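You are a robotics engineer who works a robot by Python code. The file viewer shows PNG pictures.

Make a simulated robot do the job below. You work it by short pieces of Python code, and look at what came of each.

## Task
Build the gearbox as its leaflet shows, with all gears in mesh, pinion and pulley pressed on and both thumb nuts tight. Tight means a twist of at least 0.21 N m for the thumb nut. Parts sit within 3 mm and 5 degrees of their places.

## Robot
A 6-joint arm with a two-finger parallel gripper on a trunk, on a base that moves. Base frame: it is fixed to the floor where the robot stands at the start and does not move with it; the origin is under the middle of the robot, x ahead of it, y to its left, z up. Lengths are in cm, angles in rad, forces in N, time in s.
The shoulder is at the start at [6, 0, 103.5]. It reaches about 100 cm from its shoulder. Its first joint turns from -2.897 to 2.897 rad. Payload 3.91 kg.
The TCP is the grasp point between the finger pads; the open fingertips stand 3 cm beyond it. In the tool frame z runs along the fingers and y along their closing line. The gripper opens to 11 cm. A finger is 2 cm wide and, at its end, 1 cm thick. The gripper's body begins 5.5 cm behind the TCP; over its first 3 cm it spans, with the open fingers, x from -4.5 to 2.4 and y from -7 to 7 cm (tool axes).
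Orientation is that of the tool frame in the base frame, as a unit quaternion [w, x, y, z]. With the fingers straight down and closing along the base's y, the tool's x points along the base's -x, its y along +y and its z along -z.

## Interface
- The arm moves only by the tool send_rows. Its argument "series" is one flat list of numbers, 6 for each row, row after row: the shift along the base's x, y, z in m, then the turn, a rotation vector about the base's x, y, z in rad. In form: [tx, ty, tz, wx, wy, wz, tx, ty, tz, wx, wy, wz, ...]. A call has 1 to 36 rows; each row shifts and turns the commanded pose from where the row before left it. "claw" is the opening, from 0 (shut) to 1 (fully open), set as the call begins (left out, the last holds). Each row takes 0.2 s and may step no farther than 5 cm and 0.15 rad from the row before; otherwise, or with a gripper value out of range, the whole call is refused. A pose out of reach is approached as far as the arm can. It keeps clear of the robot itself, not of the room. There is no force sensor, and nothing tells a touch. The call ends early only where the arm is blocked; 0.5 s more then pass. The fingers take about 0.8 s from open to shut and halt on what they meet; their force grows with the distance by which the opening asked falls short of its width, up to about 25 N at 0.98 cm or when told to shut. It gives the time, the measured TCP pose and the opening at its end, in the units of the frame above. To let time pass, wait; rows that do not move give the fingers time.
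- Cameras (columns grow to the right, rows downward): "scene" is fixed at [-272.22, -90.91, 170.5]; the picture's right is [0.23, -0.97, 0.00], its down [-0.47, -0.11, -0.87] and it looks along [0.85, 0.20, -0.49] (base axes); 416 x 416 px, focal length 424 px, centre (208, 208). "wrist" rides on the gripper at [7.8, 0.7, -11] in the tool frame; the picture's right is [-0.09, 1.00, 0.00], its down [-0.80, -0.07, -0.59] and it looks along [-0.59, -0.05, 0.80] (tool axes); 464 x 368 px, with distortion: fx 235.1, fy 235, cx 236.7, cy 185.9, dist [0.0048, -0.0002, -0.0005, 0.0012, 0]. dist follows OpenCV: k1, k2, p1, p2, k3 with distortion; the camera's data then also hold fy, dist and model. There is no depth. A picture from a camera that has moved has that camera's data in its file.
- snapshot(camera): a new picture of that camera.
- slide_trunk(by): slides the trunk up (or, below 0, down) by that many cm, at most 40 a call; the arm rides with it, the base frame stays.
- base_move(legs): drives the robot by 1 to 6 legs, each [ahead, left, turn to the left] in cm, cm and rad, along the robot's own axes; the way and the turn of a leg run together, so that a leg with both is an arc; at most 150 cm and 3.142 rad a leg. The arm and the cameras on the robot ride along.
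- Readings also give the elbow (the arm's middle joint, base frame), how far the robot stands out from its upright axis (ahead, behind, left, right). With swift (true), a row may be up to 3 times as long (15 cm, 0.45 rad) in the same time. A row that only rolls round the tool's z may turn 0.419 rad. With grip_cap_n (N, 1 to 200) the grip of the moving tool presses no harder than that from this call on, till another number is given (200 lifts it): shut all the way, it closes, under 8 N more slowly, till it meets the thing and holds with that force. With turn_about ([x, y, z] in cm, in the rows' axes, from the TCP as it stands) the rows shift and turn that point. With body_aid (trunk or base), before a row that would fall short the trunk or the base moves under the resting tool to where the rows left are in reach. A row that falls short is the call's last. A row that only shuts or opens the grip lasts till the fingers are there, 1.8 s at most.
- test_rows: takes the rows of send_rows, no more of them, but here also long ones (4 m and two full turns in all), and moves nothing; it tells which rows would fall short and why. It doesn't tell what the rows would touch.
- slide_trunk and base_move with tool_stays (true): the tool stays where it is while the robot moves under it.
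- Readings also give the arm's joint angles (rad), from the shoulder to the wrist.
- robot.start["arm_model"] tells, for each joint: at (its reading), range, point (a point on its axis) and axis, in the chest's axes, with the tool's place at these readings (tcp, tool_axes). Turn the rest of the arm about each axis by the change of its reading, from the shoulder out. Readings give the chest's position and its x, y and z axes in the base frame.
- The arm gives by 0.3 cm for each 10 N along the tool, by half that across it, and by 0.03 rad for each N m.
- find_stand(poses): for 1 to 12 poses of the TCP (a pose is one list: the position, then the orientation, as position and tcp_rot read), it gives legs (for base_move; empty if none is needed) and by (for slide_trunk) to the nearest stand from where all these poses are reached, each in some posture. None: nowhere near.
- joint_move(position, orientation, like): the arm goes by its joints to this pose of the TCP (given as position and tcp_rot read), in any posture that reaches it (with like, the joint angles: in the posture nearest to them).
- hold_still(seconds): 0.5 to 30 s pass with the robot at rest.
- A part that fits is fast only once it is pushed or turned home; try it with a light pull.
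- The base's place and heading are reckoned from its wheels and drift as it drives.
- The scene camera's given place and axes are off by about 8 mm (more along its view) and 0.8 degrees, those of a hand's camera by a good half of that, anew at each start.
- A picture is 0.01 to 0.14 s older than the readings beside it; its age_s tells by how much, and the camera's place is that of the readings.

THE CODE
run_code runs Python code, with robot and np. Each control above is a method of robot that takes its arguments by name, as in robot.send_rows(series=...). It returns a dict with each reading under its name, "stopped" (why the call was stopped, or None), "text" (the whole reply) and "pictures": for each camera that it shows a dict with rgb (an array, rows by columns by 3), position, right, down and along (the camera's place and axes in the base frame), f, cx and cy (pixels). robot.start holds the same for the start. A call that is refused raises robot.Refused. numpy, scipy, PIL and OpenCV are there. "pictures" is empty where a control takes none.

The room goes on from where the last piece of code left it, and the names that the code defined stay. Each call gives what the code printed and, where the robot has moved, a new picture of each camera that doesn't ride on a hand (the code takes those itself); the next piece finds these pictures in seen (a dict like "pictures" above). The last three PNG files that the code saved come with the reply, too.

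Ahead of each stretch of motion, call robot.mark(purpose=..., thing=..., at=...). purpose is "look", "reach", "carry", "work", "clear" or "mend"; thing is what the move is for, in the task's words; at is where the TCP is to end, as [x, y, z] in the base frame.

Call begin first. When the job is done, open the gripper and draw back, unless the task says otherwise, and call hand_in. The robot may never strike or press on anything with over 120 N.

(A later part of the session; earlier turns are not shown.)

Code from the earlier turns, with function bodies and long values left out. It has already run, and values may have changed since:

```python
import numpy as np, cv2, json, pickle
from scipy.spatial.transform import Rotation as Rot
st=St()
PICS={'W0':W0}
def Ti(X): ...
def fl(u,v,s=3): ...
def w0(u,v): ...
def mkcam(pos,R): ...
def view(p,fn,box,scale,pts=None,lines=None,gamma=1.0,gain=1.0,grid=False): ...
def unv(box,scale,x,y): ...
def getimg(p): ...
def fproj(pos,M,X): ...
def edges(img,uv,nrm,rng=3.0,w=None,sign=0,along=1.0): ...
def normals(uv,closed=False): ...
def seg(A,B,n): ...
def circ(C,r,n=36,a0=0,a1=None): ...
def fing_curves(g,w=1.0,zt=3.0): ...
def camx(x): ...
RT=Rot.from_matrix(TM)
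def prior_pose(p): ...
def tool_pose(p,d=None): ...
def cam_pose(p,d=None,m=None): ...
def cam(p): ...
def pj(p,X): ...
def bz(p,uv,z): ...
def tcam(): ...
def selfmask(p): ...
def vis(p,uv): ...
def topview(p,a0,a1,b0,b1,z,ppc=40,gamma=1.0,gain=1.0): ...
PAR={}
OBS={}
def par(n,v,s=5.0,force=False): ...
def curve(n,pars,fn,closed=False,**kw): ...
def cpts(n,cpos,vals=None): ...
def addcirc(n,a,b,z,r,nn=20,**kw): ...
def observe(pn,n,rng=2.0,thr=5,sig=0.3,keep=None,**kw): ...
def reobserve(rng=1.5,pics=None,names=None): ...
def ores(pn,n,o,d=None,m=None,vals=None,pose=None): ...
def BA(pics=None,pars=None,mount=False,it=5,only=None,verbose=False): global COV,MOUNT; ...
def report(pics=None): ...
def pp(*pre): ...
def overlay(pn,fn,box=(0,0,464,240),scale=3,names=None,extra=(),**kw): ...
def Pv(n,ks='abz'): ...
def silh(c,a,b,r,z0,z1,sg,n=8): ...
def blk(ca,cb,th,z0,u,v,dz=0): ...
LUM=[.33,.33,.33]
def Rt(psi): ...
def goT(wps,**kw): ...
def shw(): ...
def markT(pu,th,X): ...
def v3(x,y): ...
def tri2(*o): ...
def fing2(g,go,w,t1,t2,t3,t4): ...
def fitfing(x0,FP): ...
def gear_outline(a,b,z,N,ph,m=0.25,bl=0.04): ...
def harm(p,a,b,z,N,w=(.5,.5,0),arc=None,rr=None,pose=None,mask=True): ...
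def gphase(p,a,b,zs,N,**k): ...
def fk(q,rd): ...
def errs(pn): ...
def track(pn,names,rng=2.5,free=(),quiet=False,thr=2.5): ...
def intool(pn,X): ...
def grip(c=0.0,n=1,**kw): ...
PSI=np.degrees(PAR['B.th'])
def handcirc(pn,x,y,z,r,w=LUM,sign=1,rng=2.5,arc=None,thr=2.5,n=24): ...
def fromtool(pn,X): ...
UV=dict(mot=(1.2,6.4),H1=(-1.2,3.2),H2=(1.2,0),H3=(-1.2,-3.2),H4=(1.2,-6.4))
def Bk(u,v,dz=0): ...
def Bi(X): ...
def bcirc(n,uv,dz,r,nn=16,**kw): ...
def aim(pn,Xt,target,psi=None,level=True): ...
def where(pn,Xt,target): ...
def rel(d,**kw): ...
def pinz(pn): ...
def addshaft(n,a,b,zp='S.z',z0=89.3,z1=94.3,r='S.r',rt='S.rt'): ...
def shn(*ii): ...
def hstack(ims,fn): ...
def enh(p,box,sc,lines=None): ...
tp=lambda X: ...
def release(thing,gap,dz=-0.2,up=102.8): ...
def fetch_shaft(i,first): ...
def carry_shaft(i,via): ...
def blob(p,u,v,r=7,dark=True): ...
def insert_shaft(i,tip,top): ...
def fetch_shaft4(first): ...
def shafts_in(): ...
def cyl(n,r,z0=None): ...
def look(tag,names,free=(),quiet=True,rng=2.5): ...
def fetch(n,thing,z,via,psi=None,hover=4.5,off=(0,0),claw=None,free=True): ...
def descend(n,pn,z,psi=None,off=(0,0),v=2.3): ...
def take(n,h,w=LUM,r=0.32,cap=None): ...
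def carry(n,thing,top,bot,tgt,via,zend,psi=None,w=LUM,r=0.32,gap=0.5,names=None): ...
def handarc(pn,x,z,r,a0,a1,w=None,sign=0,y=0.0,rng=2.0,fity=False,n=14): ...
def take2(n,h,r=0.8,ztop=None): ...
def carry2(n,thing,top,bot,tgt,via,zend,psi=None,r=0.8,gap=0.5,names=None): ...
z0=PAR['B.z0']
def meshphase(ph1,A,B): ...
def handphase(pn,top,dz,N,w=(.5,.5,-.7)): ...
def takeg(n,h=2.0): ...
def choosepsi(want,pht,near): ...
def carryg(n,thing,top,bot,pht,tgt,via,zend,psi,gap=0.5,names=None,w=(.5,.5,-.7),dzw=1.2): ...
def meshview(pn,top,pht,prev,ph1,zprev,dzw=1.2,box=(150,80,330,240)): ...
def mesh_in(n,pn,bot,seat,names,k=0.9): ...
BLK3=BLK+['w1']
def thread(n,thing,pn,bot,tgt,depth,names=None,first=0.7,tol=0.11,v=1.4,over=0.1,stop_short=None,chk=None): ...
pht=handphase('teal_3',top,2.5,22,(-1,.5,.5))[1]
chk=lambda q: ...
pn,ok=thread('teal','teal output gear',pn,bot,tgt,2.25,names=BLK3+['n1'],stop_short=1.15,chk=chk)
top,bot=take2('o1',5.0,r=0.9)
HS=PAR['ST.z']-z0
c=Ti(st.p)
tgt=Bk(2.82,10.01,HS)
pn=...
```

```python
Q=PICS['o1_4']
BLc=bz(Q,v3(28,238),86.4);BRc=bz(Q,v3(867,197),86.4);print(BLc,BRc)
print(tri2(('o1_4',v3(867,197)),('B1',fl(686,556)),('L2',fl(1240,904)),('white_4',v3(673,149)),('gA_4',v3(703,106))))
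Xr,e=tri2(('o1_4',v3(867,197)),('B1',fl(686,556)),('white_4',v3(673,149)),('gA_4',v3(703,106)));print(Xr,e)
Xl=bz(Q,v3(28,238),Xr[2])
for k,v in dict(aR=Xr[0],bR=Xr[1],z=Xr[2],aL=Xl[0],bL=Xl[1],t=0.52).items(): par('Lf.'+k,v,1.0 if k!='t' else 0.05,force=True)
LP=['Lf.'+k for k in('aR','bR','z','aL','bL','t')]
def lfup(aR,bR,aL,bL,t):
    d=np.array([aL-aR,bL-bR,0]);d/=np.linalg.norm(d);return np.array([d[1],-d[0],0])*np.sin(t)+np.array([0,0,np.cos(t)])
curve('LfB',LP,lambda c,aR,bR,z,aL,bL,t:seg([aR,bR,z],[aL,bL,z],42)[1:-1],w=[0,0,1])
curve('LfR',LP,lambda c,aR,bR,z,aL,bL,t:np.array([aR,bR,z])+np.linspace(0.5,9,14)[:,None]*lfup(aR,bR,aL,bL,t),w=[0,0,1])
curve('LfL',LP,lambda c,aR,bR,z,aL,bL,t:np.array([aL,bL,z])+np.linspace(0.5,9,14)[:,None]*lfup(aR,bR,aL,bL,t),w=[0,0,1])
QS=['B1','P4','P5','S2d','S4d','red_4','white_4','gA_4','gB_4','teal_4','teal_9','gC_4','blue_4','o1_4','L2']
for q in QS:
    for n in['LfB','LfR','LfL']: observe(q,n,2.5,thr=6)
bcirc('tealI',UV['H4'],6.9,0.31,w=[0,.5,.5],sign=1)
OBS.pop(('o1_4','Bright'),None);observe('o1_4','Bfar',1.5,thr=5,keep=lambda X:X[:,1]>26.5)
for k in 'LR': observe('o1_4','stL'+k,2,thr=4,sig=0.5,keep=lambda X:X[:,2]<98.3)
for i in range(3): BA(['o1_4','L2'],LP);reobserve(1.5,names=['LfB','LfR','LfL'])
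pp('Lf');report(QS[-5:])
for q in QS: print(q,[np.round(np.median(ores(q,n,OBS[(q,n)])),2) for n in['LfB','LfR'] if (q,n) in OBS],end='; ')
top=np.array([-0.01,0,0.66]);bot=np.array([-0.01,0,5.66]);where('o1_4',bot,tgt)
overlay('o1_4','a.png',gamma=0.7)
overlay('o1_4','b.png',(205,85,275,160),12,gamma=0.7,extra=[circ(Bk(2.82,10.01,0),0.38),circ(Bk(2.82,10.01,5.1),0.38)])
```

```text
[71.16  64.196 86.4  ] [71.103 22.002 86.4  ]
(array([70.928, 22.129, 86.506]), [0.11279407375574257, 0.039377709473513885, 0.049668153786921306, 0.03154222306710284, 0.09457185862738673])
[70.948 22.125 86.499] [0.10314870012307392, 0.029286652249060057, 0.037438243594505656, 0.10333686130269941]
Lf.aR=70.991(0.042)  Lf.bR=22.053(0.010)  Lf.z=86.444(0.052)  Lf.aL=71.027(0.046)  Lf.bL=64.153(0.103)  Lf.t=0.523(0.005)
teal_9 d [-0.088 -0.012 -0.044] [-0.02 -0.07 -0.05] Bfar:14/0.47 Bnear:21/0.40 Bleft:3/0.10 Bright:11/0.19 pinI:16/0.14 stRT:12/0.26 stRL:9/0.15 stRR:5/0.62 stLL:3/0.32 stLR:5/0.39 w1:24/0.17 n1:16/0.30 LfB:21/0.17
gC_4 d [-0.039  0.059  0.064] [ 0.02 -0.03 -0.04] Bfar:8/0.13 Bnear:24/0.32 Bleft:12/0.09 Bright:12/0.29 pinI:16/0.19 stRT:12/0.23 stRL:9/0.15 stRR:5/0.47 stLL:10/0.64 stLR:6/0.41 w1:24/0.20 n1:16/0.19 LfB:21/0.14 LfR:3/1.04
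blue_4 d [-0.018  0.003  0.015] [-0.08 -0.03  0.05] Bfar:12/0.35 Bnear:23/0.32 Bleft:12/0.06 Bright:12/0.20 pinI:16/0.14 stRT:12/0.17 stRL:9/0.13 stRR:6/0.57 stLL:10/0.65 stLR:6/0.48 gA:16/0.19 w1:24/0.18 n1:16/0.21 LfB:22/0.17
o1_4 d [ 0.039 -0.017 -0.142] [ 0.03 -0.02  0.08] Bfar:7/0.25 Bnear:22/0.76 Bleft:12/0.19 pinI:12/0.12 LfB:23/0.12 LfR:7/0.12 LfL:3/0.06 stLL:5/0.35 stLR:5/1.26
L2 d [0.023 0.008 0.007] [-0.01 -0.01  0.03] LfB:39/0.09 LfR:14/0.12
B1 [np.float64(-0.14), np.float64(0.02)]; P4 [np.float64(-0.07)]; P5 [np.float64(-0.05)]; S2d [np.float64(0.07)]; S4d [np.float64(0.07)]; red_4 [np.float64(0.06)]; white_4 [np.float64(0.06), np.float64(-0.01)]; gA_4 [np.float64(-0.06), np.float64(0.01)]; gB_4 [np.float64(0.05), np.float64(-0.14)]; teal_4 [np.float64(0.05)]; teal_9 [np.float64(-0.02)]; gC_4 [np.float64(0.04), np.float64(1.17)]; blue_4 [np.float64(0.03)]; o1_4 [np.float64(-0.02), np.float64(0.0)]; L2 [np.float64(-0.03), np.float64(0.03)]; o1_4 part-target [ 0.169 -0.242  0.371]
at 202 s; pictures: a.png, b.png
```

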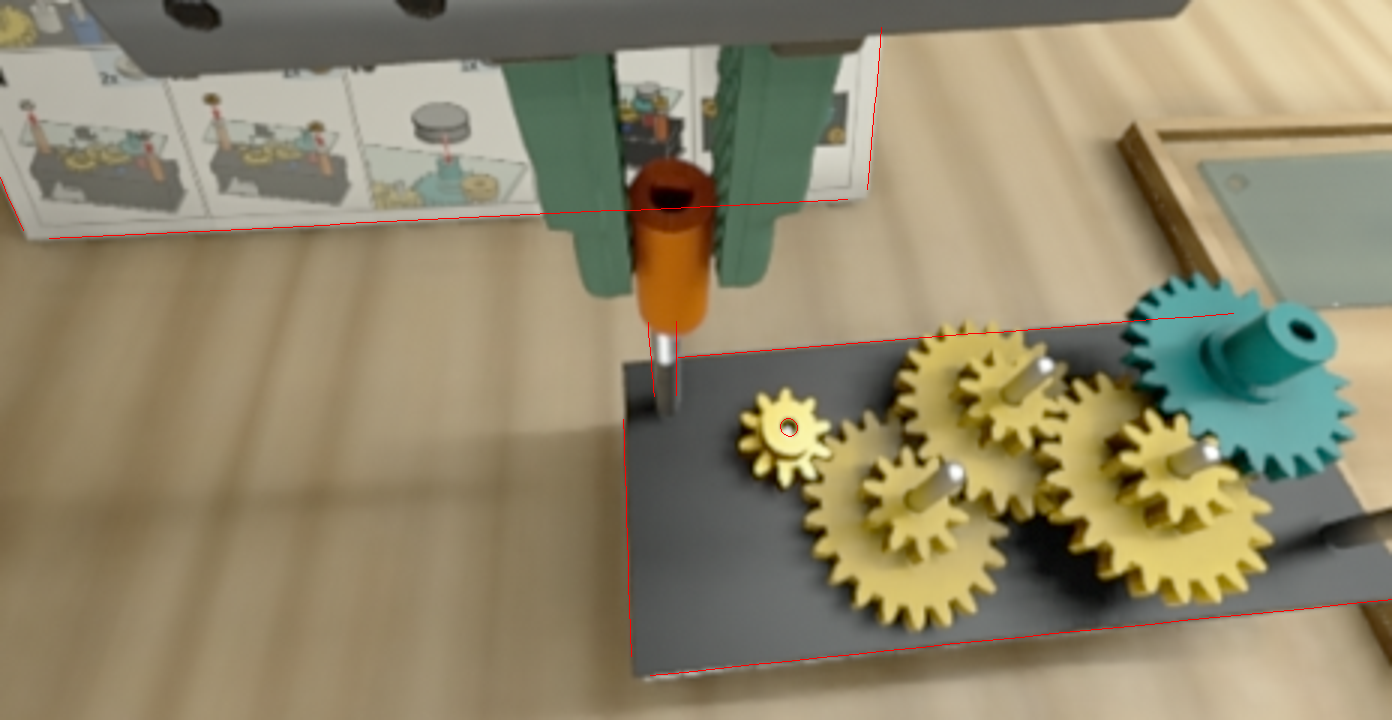

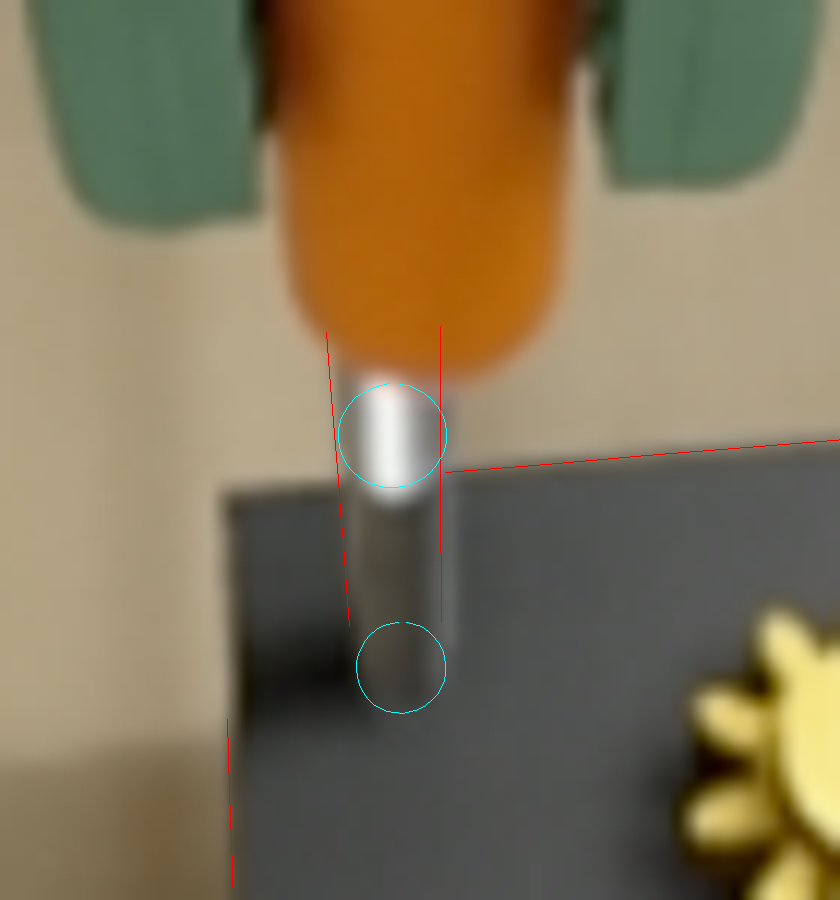

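```python
KEEP={'Bfar':lambda X:X[:,1]>26.8,'Bright':lambda X:X[:,0]<57}
def track(pn,names,rng=2.5,free=(),quiet=False,thr=2.5):
    for n in names: observe(pn,n,rng,thr=thr if not n.startswith('Lf') else 6,keep=KEEP.get(n),sig=0.7 if n[:2]=='st' and n[-1]!='T' else (0.5 if n=='Bnear' else 0.3))
    for i in range(2):
        BA([pn],list(free),it=3,only=None if free else [pn]); reobserve(1.5,[pn])
    BA([pn],list(free),it=3,only=None if free else [pn])
    if not quiet:
        report([pn]);p=PICS[pn];t,R=tool_pose(p)
        print(pn,'tool',t,'est-cmd',t-Ti(p['cp']),np.round((R*(RT*p['cR']).inv()).as_rotvec(degrees=True),2))
LL=['Bfar','Bnear','Bleft','pinI','LfB','LfR','LfL','stRT']
SL=(2.8,9.99);SR=(-2.8,-9.99);tgt=Bk(*SL,HS)
chk=lambda q:abs(handarc(q,-0.06,5.66,0.9,-55,55)[0]+0.06)<0.06
pn,ok=thread('o1','first orange sleeve','o1_4',bot,tgt,HS,names=LL,chk=chk,tol=0.09)
overlay(pn,'a.png',gamma=0.7)
```

```text
o1_4 part-target [ 0.188 -0.222  0.371]
o1_5 part-target [ 0.029 -0.021  0.191]
t 203.8 cmd [ 58.802  33.009 105.224] meas-cmd [ 0.084  0.012 -0.144] rot [-0.11 -0.04  0.08] gap 1.69 q [0.108, 0.78, 0.0, 0.983, -0.002, 1.377, 0.574] 
o1_6 part-target [ 0.013  0.075 -0.697]
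t 205.2 cmd [58.795 32.971 98.59 ] meas-cmd [ 0.018 -0.065  0.1  ] rot [ 0.04 -0.11  0.08] gap 1.69 q [0.11, 0.84, 0.0, 1.068, -0.002, 1.23, 0.572] 
o1_7 d [ 0.074  0.034 -0.088] [ 0.04 -0.05  0.12] Bnear:16/0.27 Bleft:12/0.32 pinI:14/0.18 LfB:22/0.34 LfR:3/0.11
o1_7 tool [58.873 32.984 98.646] est-cmd [0.077 0.012 0.057] [ 0.08 -0.18  0.2 ]
o1_7 part-target [0.058 0.012 0.061]
at 205 s; pictures: scene, a.png
```

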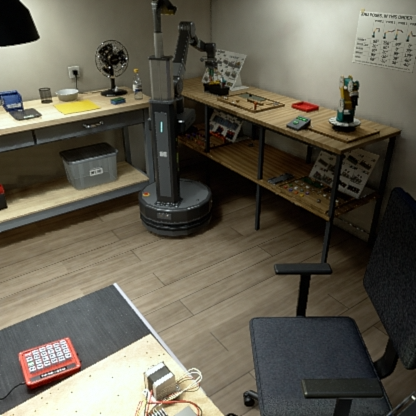

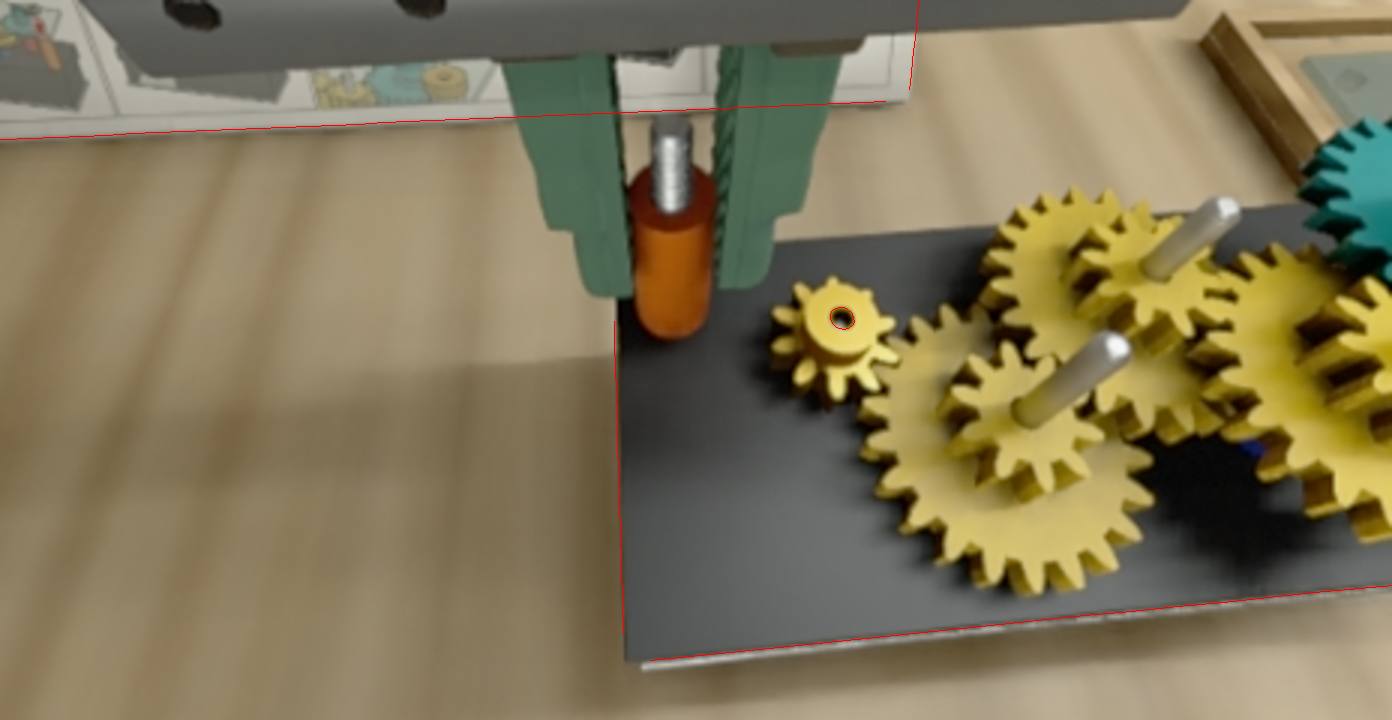

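```python
release('first orange sleeve',2.7,dz=0);c=Ti(st.p)
pn=fetch('o2','second orange sleeve',92.6,[([c[0],c[1],103.6],None,2.6),([58.3,29,104.5],PSI),([55.3,8,104.5],6),([49.5,-27,100],12)],psi=12)
pn=descend('o2',pn,92.6,psi=12)
```

```text
t 211.3 cmd [ 48.95  -31.468  97.1  ] meas-cmd [-0.069  0.162  0.15 ] rot [-0.15  0.05 -0.22] gap 2.71 q [1.264, 0.757, 0.0, 1.271, -0.003, 1.114, -0.759] 
o2_1 d [-0.002 -0.002 -0.079] [-0.03 -0.01 -0.03] n2:10/0.38 o2:16/0.06
o2_1 tool [ 48.832 -31.293  97.17 ] est-cmd [-0.118  0.176  0.07 ] [-0.13 -0.01 -0.26]
t 212.2 cmd [ 49.    -31.546  92.53 ] meas-cmd [-0.077 -0.026  0.07 ] rot [-0.23  0.2  -0.01] gap 2.71 q [1.265, 0.826, 0.0, 1.3, -0.003, 1.016, -0.768] 
o2_2 d [-0.003  0.101  0.007] [ 0.  0. -0.] o2:16/0.15
o2_2 tool [ 48.89  -31.429  92.579] est-cmd [-0.111  0.117  0.049] [-0.2   0.19 -0.05]
in tool [-0.008  0.059  0.698]
at 212 s; pictures: scene, b.png, a.png
```

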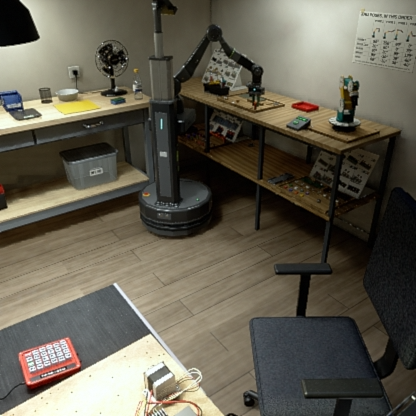

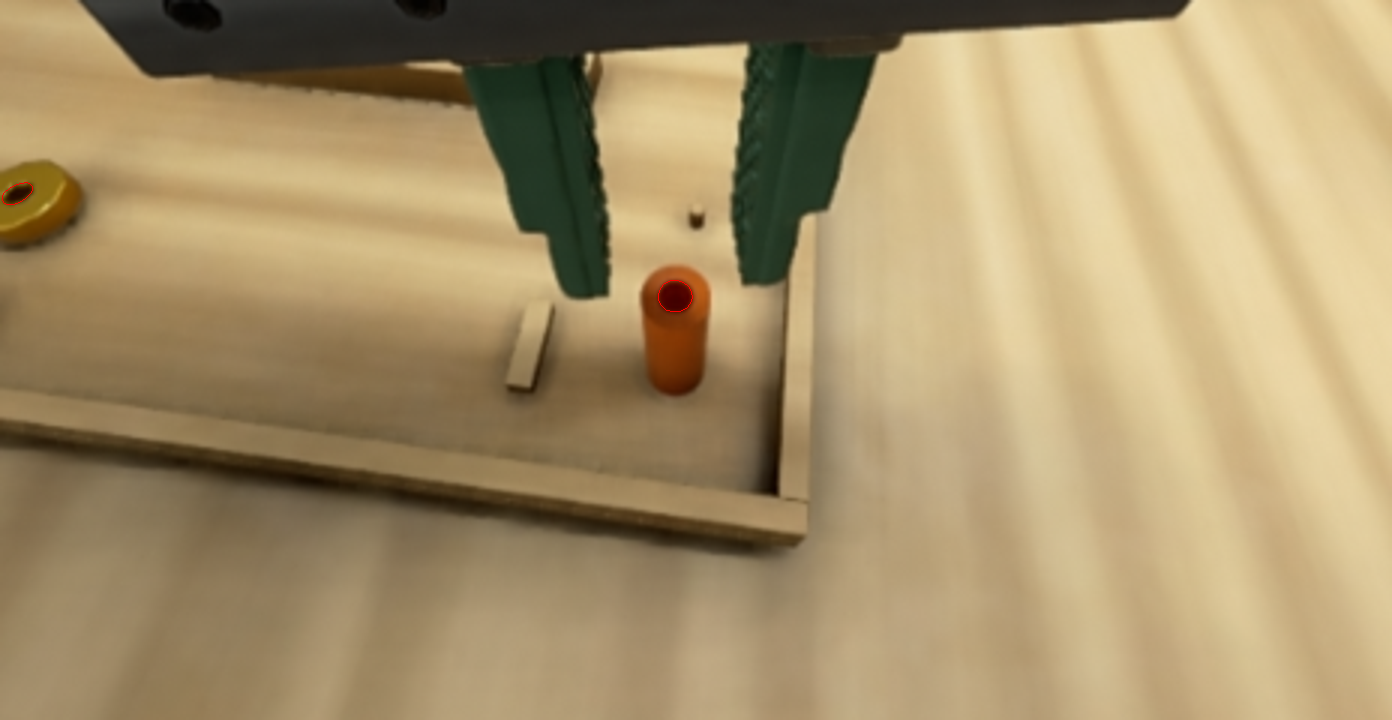

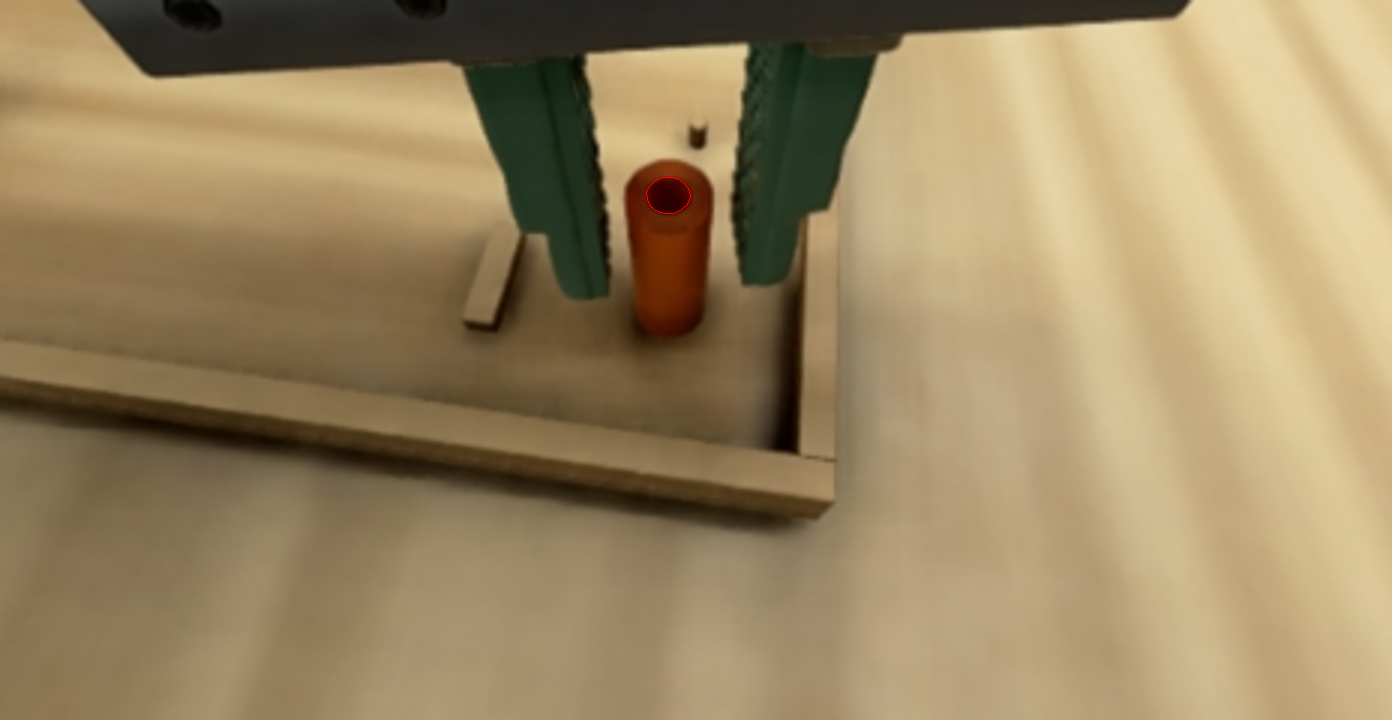

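```python
top,bot=take2('o2',5.0,r=0.85)
c=Ti(st.p);tgt=Bk(*SR,HS)
RL=['Bnear','Bright','Bleft','pinI','LfB','LfR','w1','n1','n2']
pn=carry2('o2','second orange sleeve',top,bot,tgt,[([c[0],c[1],95.5],None,3),([49.6,-27,100],14),([53.3,9,107.3],28)],98.6,psi=28,r=0.85,names=RL)
overlay(pn,'b.png',(205,85,275,160),10,gamma=0.7,extra=[circ(Bk(*SR,0),0.4),circ(Bk(*SR,5.0),0.4)])
```

```text
t 212.9 cmd [ 49.    -31.546  92.53 ] meas-cmd [-0.108 -0.066  0.09 ] rot [ 0.17 -0.11 -0.02] gap 1.67 q [1.269, 0.826, 0.0, 1.297, 0.007, 1.019, -0.778] 
o2_3 tool [ 48.847 -31.586  92.567] est-cmd [-0.153 -0.04   0.037] [ 0.26 -0.13  0.  ]
expected [-0.078  0.199  0.688] arc [-0.039 -0.001 14.     0.065]
t 216.9 cmd [ 53.731  12.685 106.344] meas-cmd [-0.065  0.044  0.056] rot [ 0.   -0.   -0.14] gap 1.63 q [0.401, 0.518, 0.0, 1.382, 0.0, 1.241, -0.18] 
o2_4 d [0.021 0.062 0.027] [-0.06  0.01  0.05] Bnear:24/0.26 Bright:4/0.67 Bleft:12/0.09 pinI:16/0.16 w1:24/0.19 n1:7/0.17
o2_4 tool [ 53.664  12.715 106.416] est-cmd [-0.067  0.03   0.072] [-0.04 -0.04 -0.08]
top [-0.058  0.     0.688] [-0.034 -0.003 14.     0.096] bot [-0.041  0.     5.688] [ 0.045 -0.042 13.     0.374]
o2_4 part-target [-0.013 -0.144  0.572]
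at 217 s; pictures: scene, a.png, b.png
```

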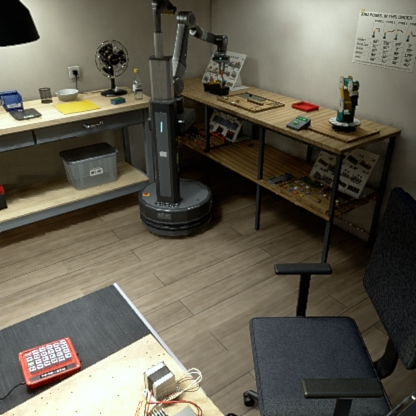

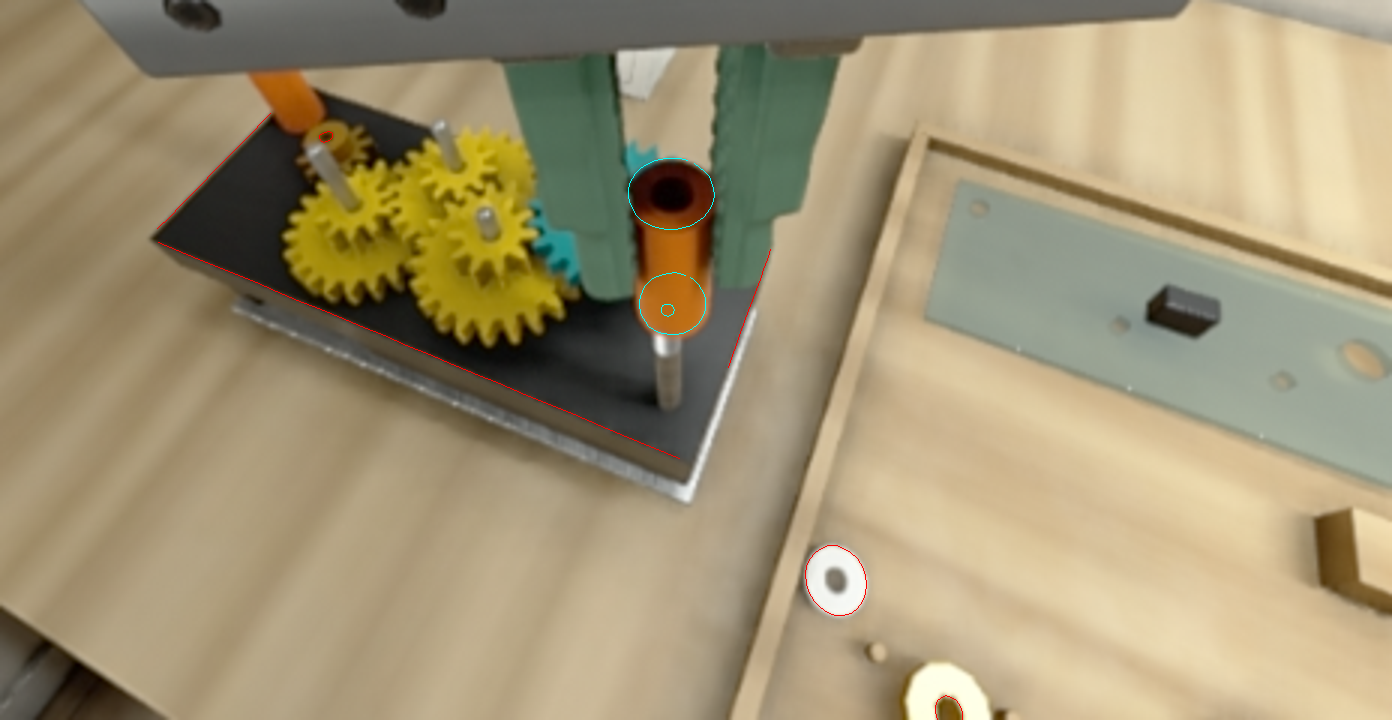

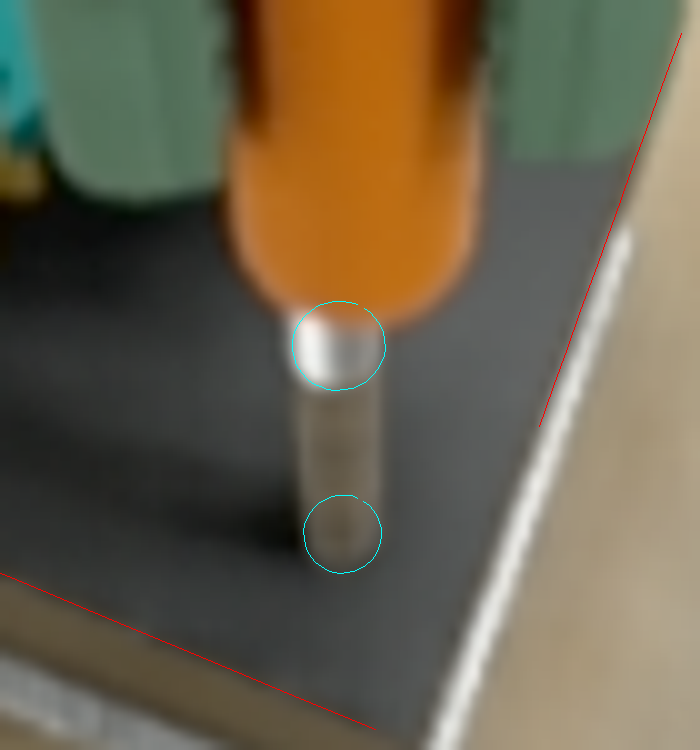

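```python
bot=np.array([0.0,0,5.688]);top=np.array([-0.02,0,0.688]);tgt=Bk(-2.81,-9.97,HS)
RL=['Bnear','Bleft','pinI','w1','n1','n2']
chk=lambda q:abs(handarc(q,-0.035,top[2],0.85,130,230)[0]+0.035)<0.08
pn,ok=thread('o2','second orange sleeve',pn,bot,tgt,HS,names=RL,chk=chk,tol=0.09)
overlay(pn,'a.png',gamma=0.7)
```

```text
o2_4 part-target [-0.038 -0.183  0.572]
o2_5 part-target [ 0.046 -0.133  0.127]
t 217.8 cmd [ 53.732  12.901 105.915] meas-cmd [-0.032 -0.091 -0.135] rot [-0.06  0.09 -0.03] gap 1.63 q [0.398, 0.524, 0.0, 1.391, 0.0, 1.227, -0.176] 
o2_6 part-target [-0.046 -0.074  0.023]
t 218.7 cmd [ 53.755  12.938 105.192] meas-cmd [-0.154 -0.042 -0.052] rot [-0.06  0.09 -0.14] gap 1.63 q [0.398, 0.531, 0.0, 1.401, 0.0, 1.211, -0.176] 
o2_7 part-target [-0.079 -0.04  -0.711]
t 220.2 cmd [53.795 12.958 98.571] meas-cmd [ 0.041 -0.137  0.079] rot [ 0.   -0.   -0.03] gap 1.63 q [0.396, 0.616, 0.0, 1.477, 0.0, 1.049, -0.176] 
o2_8 d [-0.032  0.007 -0.017] [ 0.01  0.01 -0.01] Bnear:23/0.10 w1:24/0.08
o2_8 tool [53.756 12.874 98.609] est-cmd [-0.039 -0.084  0.038] [ 0.06  0.01 -0.03]
o2_8 part-target [ 0.049 -0.014 -0.004]
at 220 s; pictures: scene, a.png
```

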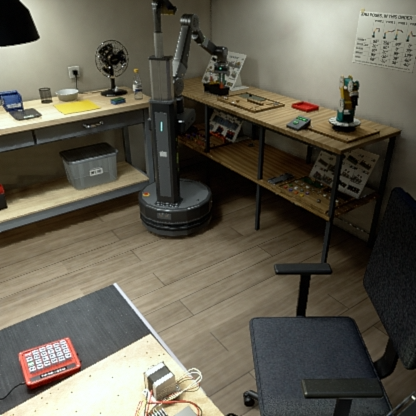

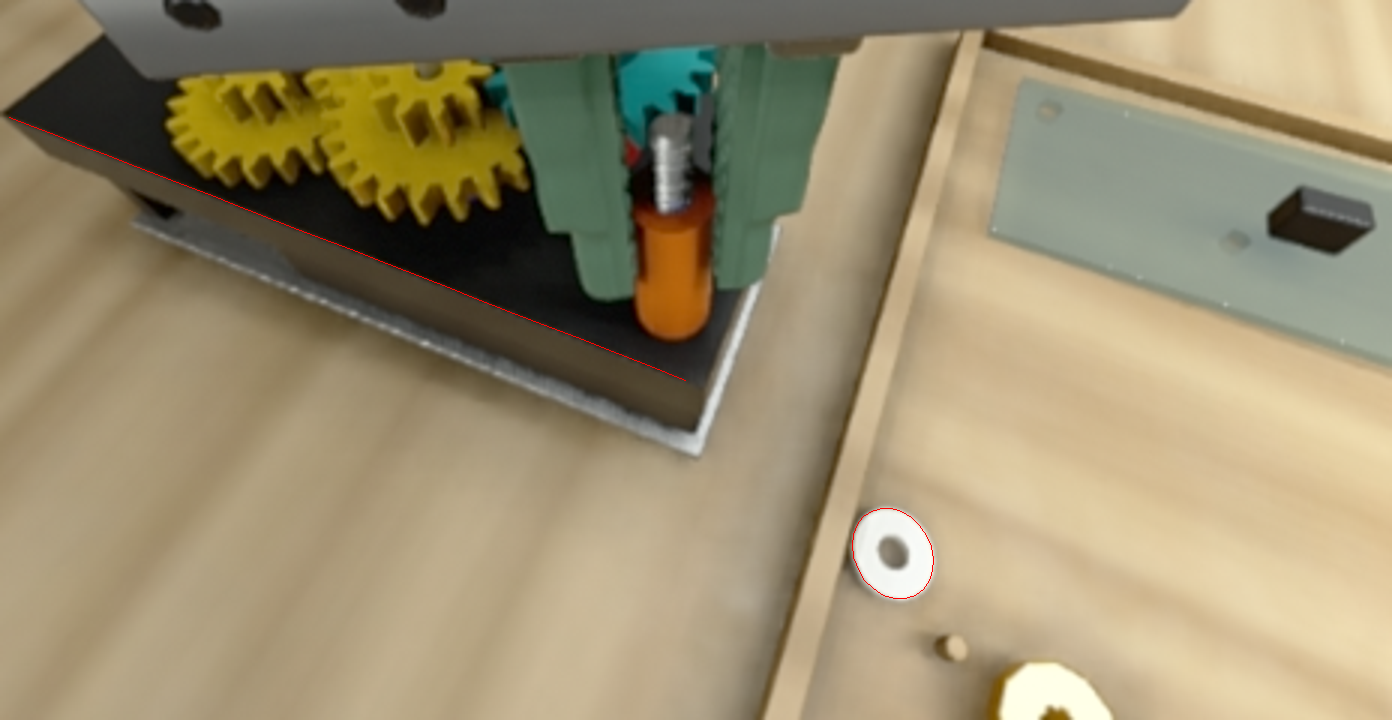

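```python
view(PICS['P1'],'a.png',(230,0,464,240),5,gamma=0.9)
view(PICS['gB_1'],'b.png',(280,0,464,180),7,gamma=0.9)
view(PICS['o2_8'],'c.png',(0,110,150,230),9,gamma=1.2)
```

```text
at 220 s; pictures: a.png, b.png, c.png
```

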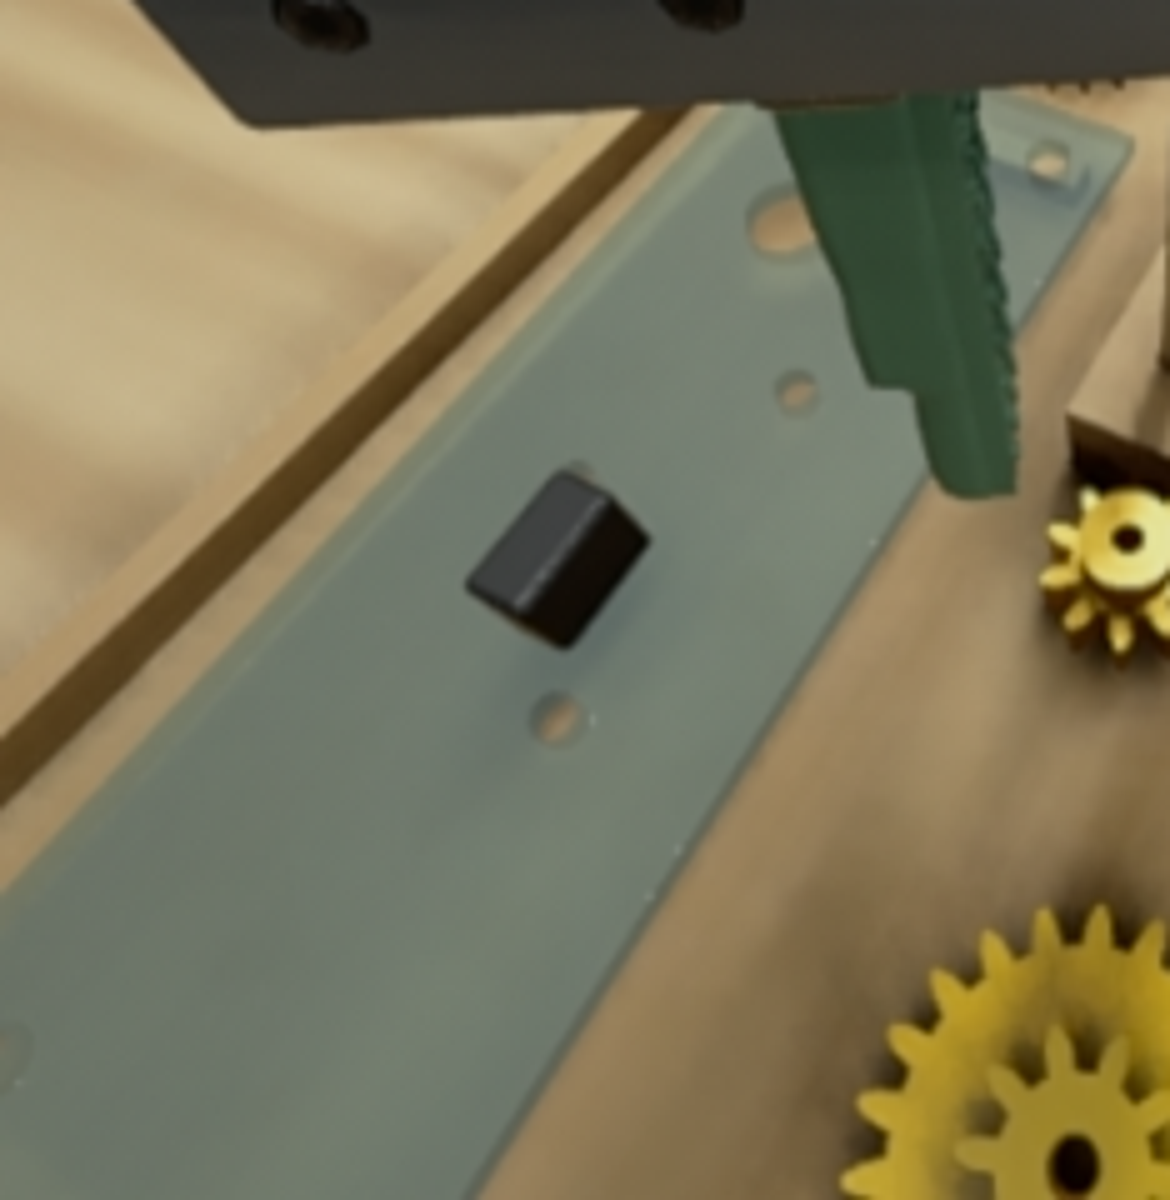

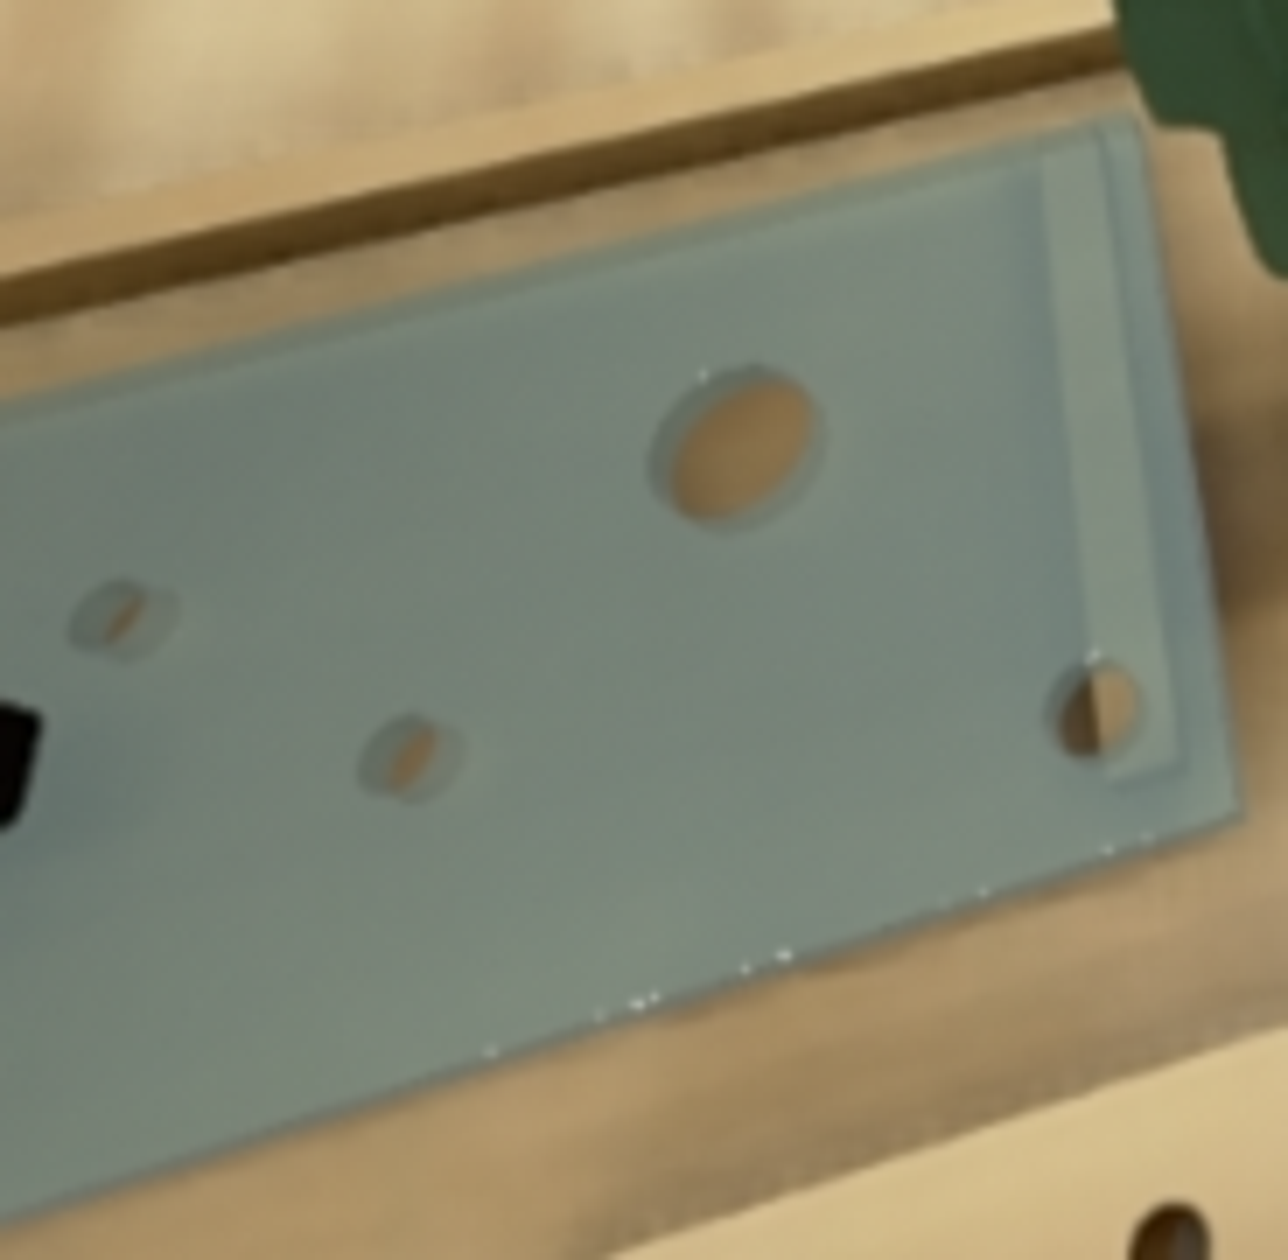

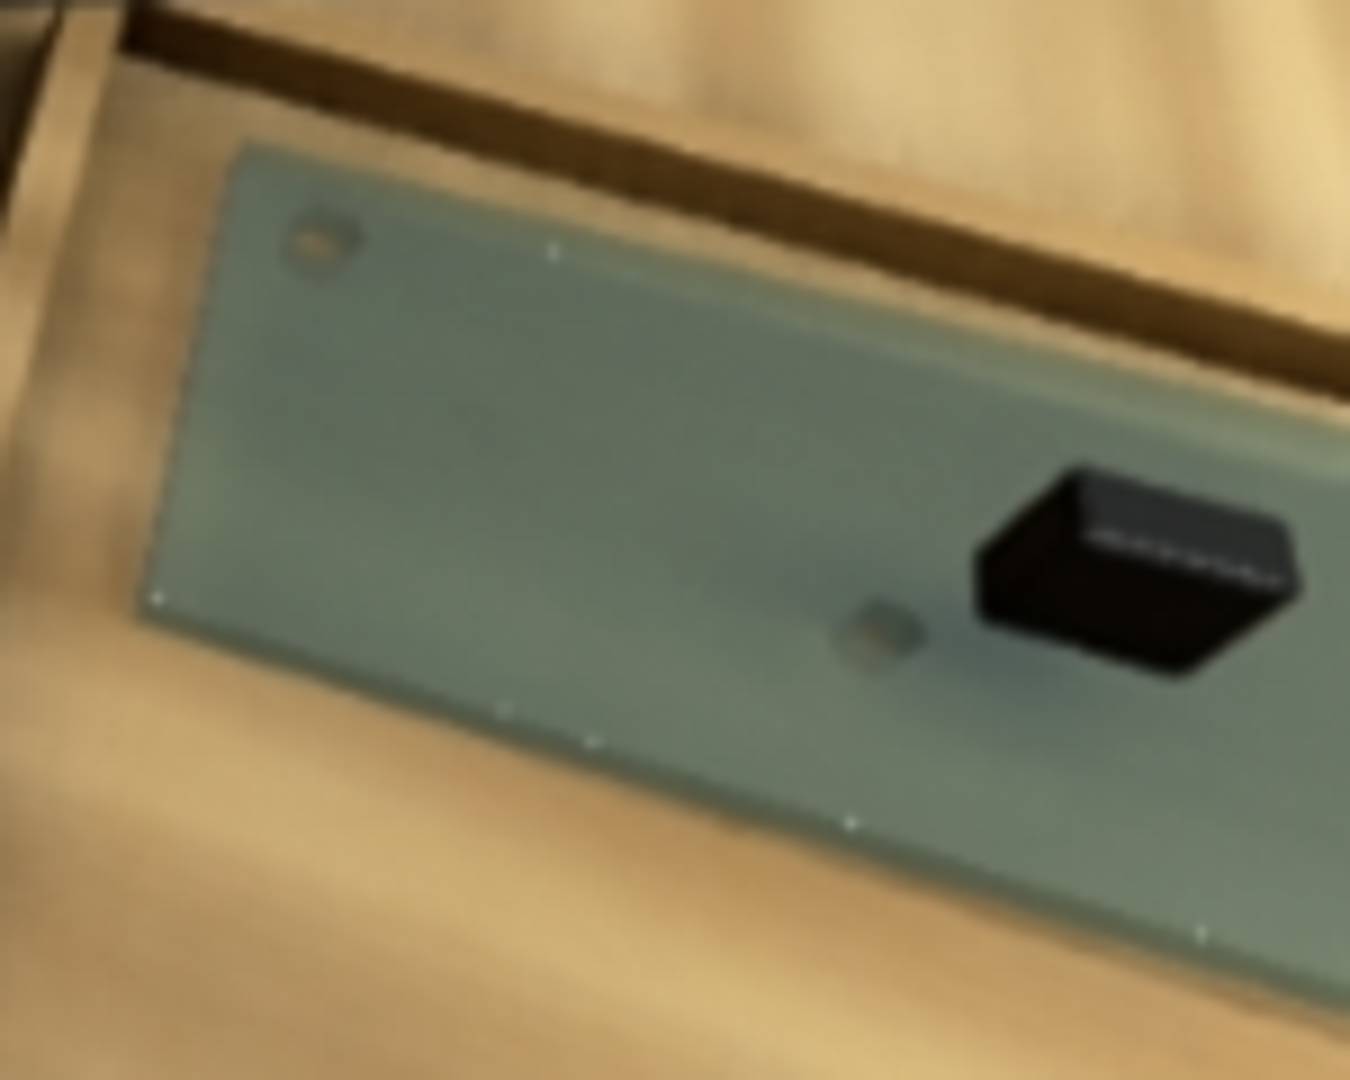

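```python
for k,v in dict(a=67.25,b=-6.9,z=87.15,rx=-0.024,ry=0.0,rz=0.0).items(): par('C.'+k,v,1.0 if k in 'abz' else 0.05,force=True)
for k,v in dict(hl=11.2,hw=4.2,t=0.4,hu=0.0,hv=1.5,su=0.5,sv=1.1,hh=1.8,rb=0.9,rs=0.47,rp=0.37).items(): par('C.'+k,v,0.5,force=True)
CPo=['C.'+k for k in('a','b','z','rx','ry','rz')]
def cpose(a,b,z,rx,ry,rz): return np.array([a,b,z]),Rot.from_rotvec([rx,ry,rz]).as_matrix()
def cloc(c,po): t,M=cpose(*po);return (np.array(c)-t)@M
def cwor(X,po): t,M=cpose(*po);return t+np.array(X)@M.T
CW=[-1,0.3,0.7]
def cedge(kind):
    def fn(c,*v):
        po=v[:6];hl,hw,t=v[6:];cl=cloc(c,po)
        if kind in('near','far'):
            s=-1 if kind=='near' else 1;w=0 if s*cl[0]>hw else t
            return cwor(seg([s*hw,-hl+0.4,w],[s*hw,hl-0.4,w],32),po)
        s=1 if kind=='left' else -1;w=0 if s*cl[1]>hl else t
        return cwor(seg([-hw+0.4,s*hl,w],[hw-0.4,s*hl,w],14),po)
    return fn
for k in('near','far','left','right'): curve('C'+k,CPo+['C.hl','C.hw','C.t'],cedge(k),w=CW)
def chole(uv):
    def fn(c,*v):
        po=v[:6];t,r=v[6:];cl=cloc(c,po);d=np.array(uv)-cl[:2];a0=np.arctan2(d[1],d[0])
        off=t*np.linalg.norm(d)/abs(cl[2]);h=np.arccos(min(0.9,off/2/r))*0.75
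        return cwor(np.r_[circ([*uv,0],r,9,a0-h,a0+h),circ([*uv,t],r,9,a0+np.pi-h,a0+np.pi+h)],po)
    return fn
HOLES={'Cb':(UV['H4'],'C.rb'),'CsL':(SL,'C.rs'),'CsR':(SR,'C.rs'),'C1':(UV['H1'],'C.rp'),'C2':(UV['H2'],'C.rp'),'C3':(UV['H3'],'C.rp')}
for n,(uv,r) in HOLES.items(): curve(n,CPo+['C.t',r],chole(uv),True,w=CW,sign=1)
BOXE=[((sx,sy,0),(sx,sy,1)) for sx in(-1,1) for sy in(-1,1)]+[((sx,-1,h),(sx,1,h)) for sx in(-1,1) for h in(0,1)]+[((-1,sy,h),(1,sy,h)) for sy in(-1,1) for h in(0,1)]
def hedge(A,B):
    def fn(c,*v):
        po=v[:6];t,hu,hv,su,sv,hh=v[6:];f=lambda q:np.array([hu+q[0]*su,hv+q[1]*sv,t+q[2]*hh])
        return cwor(seg(f(A),f(B),9)[2:-2],po)
    return fn
HP=['C.t','C.hu','C.hv','C.su','C.sv','C.hh']
for i,(A,B) in enumerate(BOXE): curve(f'Ch{i}',CPo+HP,hedge(A,B),w=LUM)
def hsil(pn):
    cl=cloc(cam_pose(PICS[pn])[0],[PAR[k] for k in CPo]);t,hu,hv,su,sv,hh=[PAR[k] for k in HP];out=[]
    face=lambda ax,s:(s*(cl[0]-hu)>su) if ax==0 else ((s*(cl[1]-hv)>sv) if ax==1 else s==1)
    for i,(A,B) in enumerate(BOXE):
        f=[face(ax,A[ax]) for ax in range(3) if A[ax]==B[ax]]
        if f[0]!=f[1]: out.append(f'Ch{i}')
    return out
CE=['Cnear','Cfar','Cleft','Cright']
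for q,fn in(('P1','a.png'),('S1a','b.png'),('teal_4','c.png')): overlay(q,fn,names=CE+list(HOLES)+hsil(q))
```

```text
at 220 s; pictures: a.png, b.png, c.png
```

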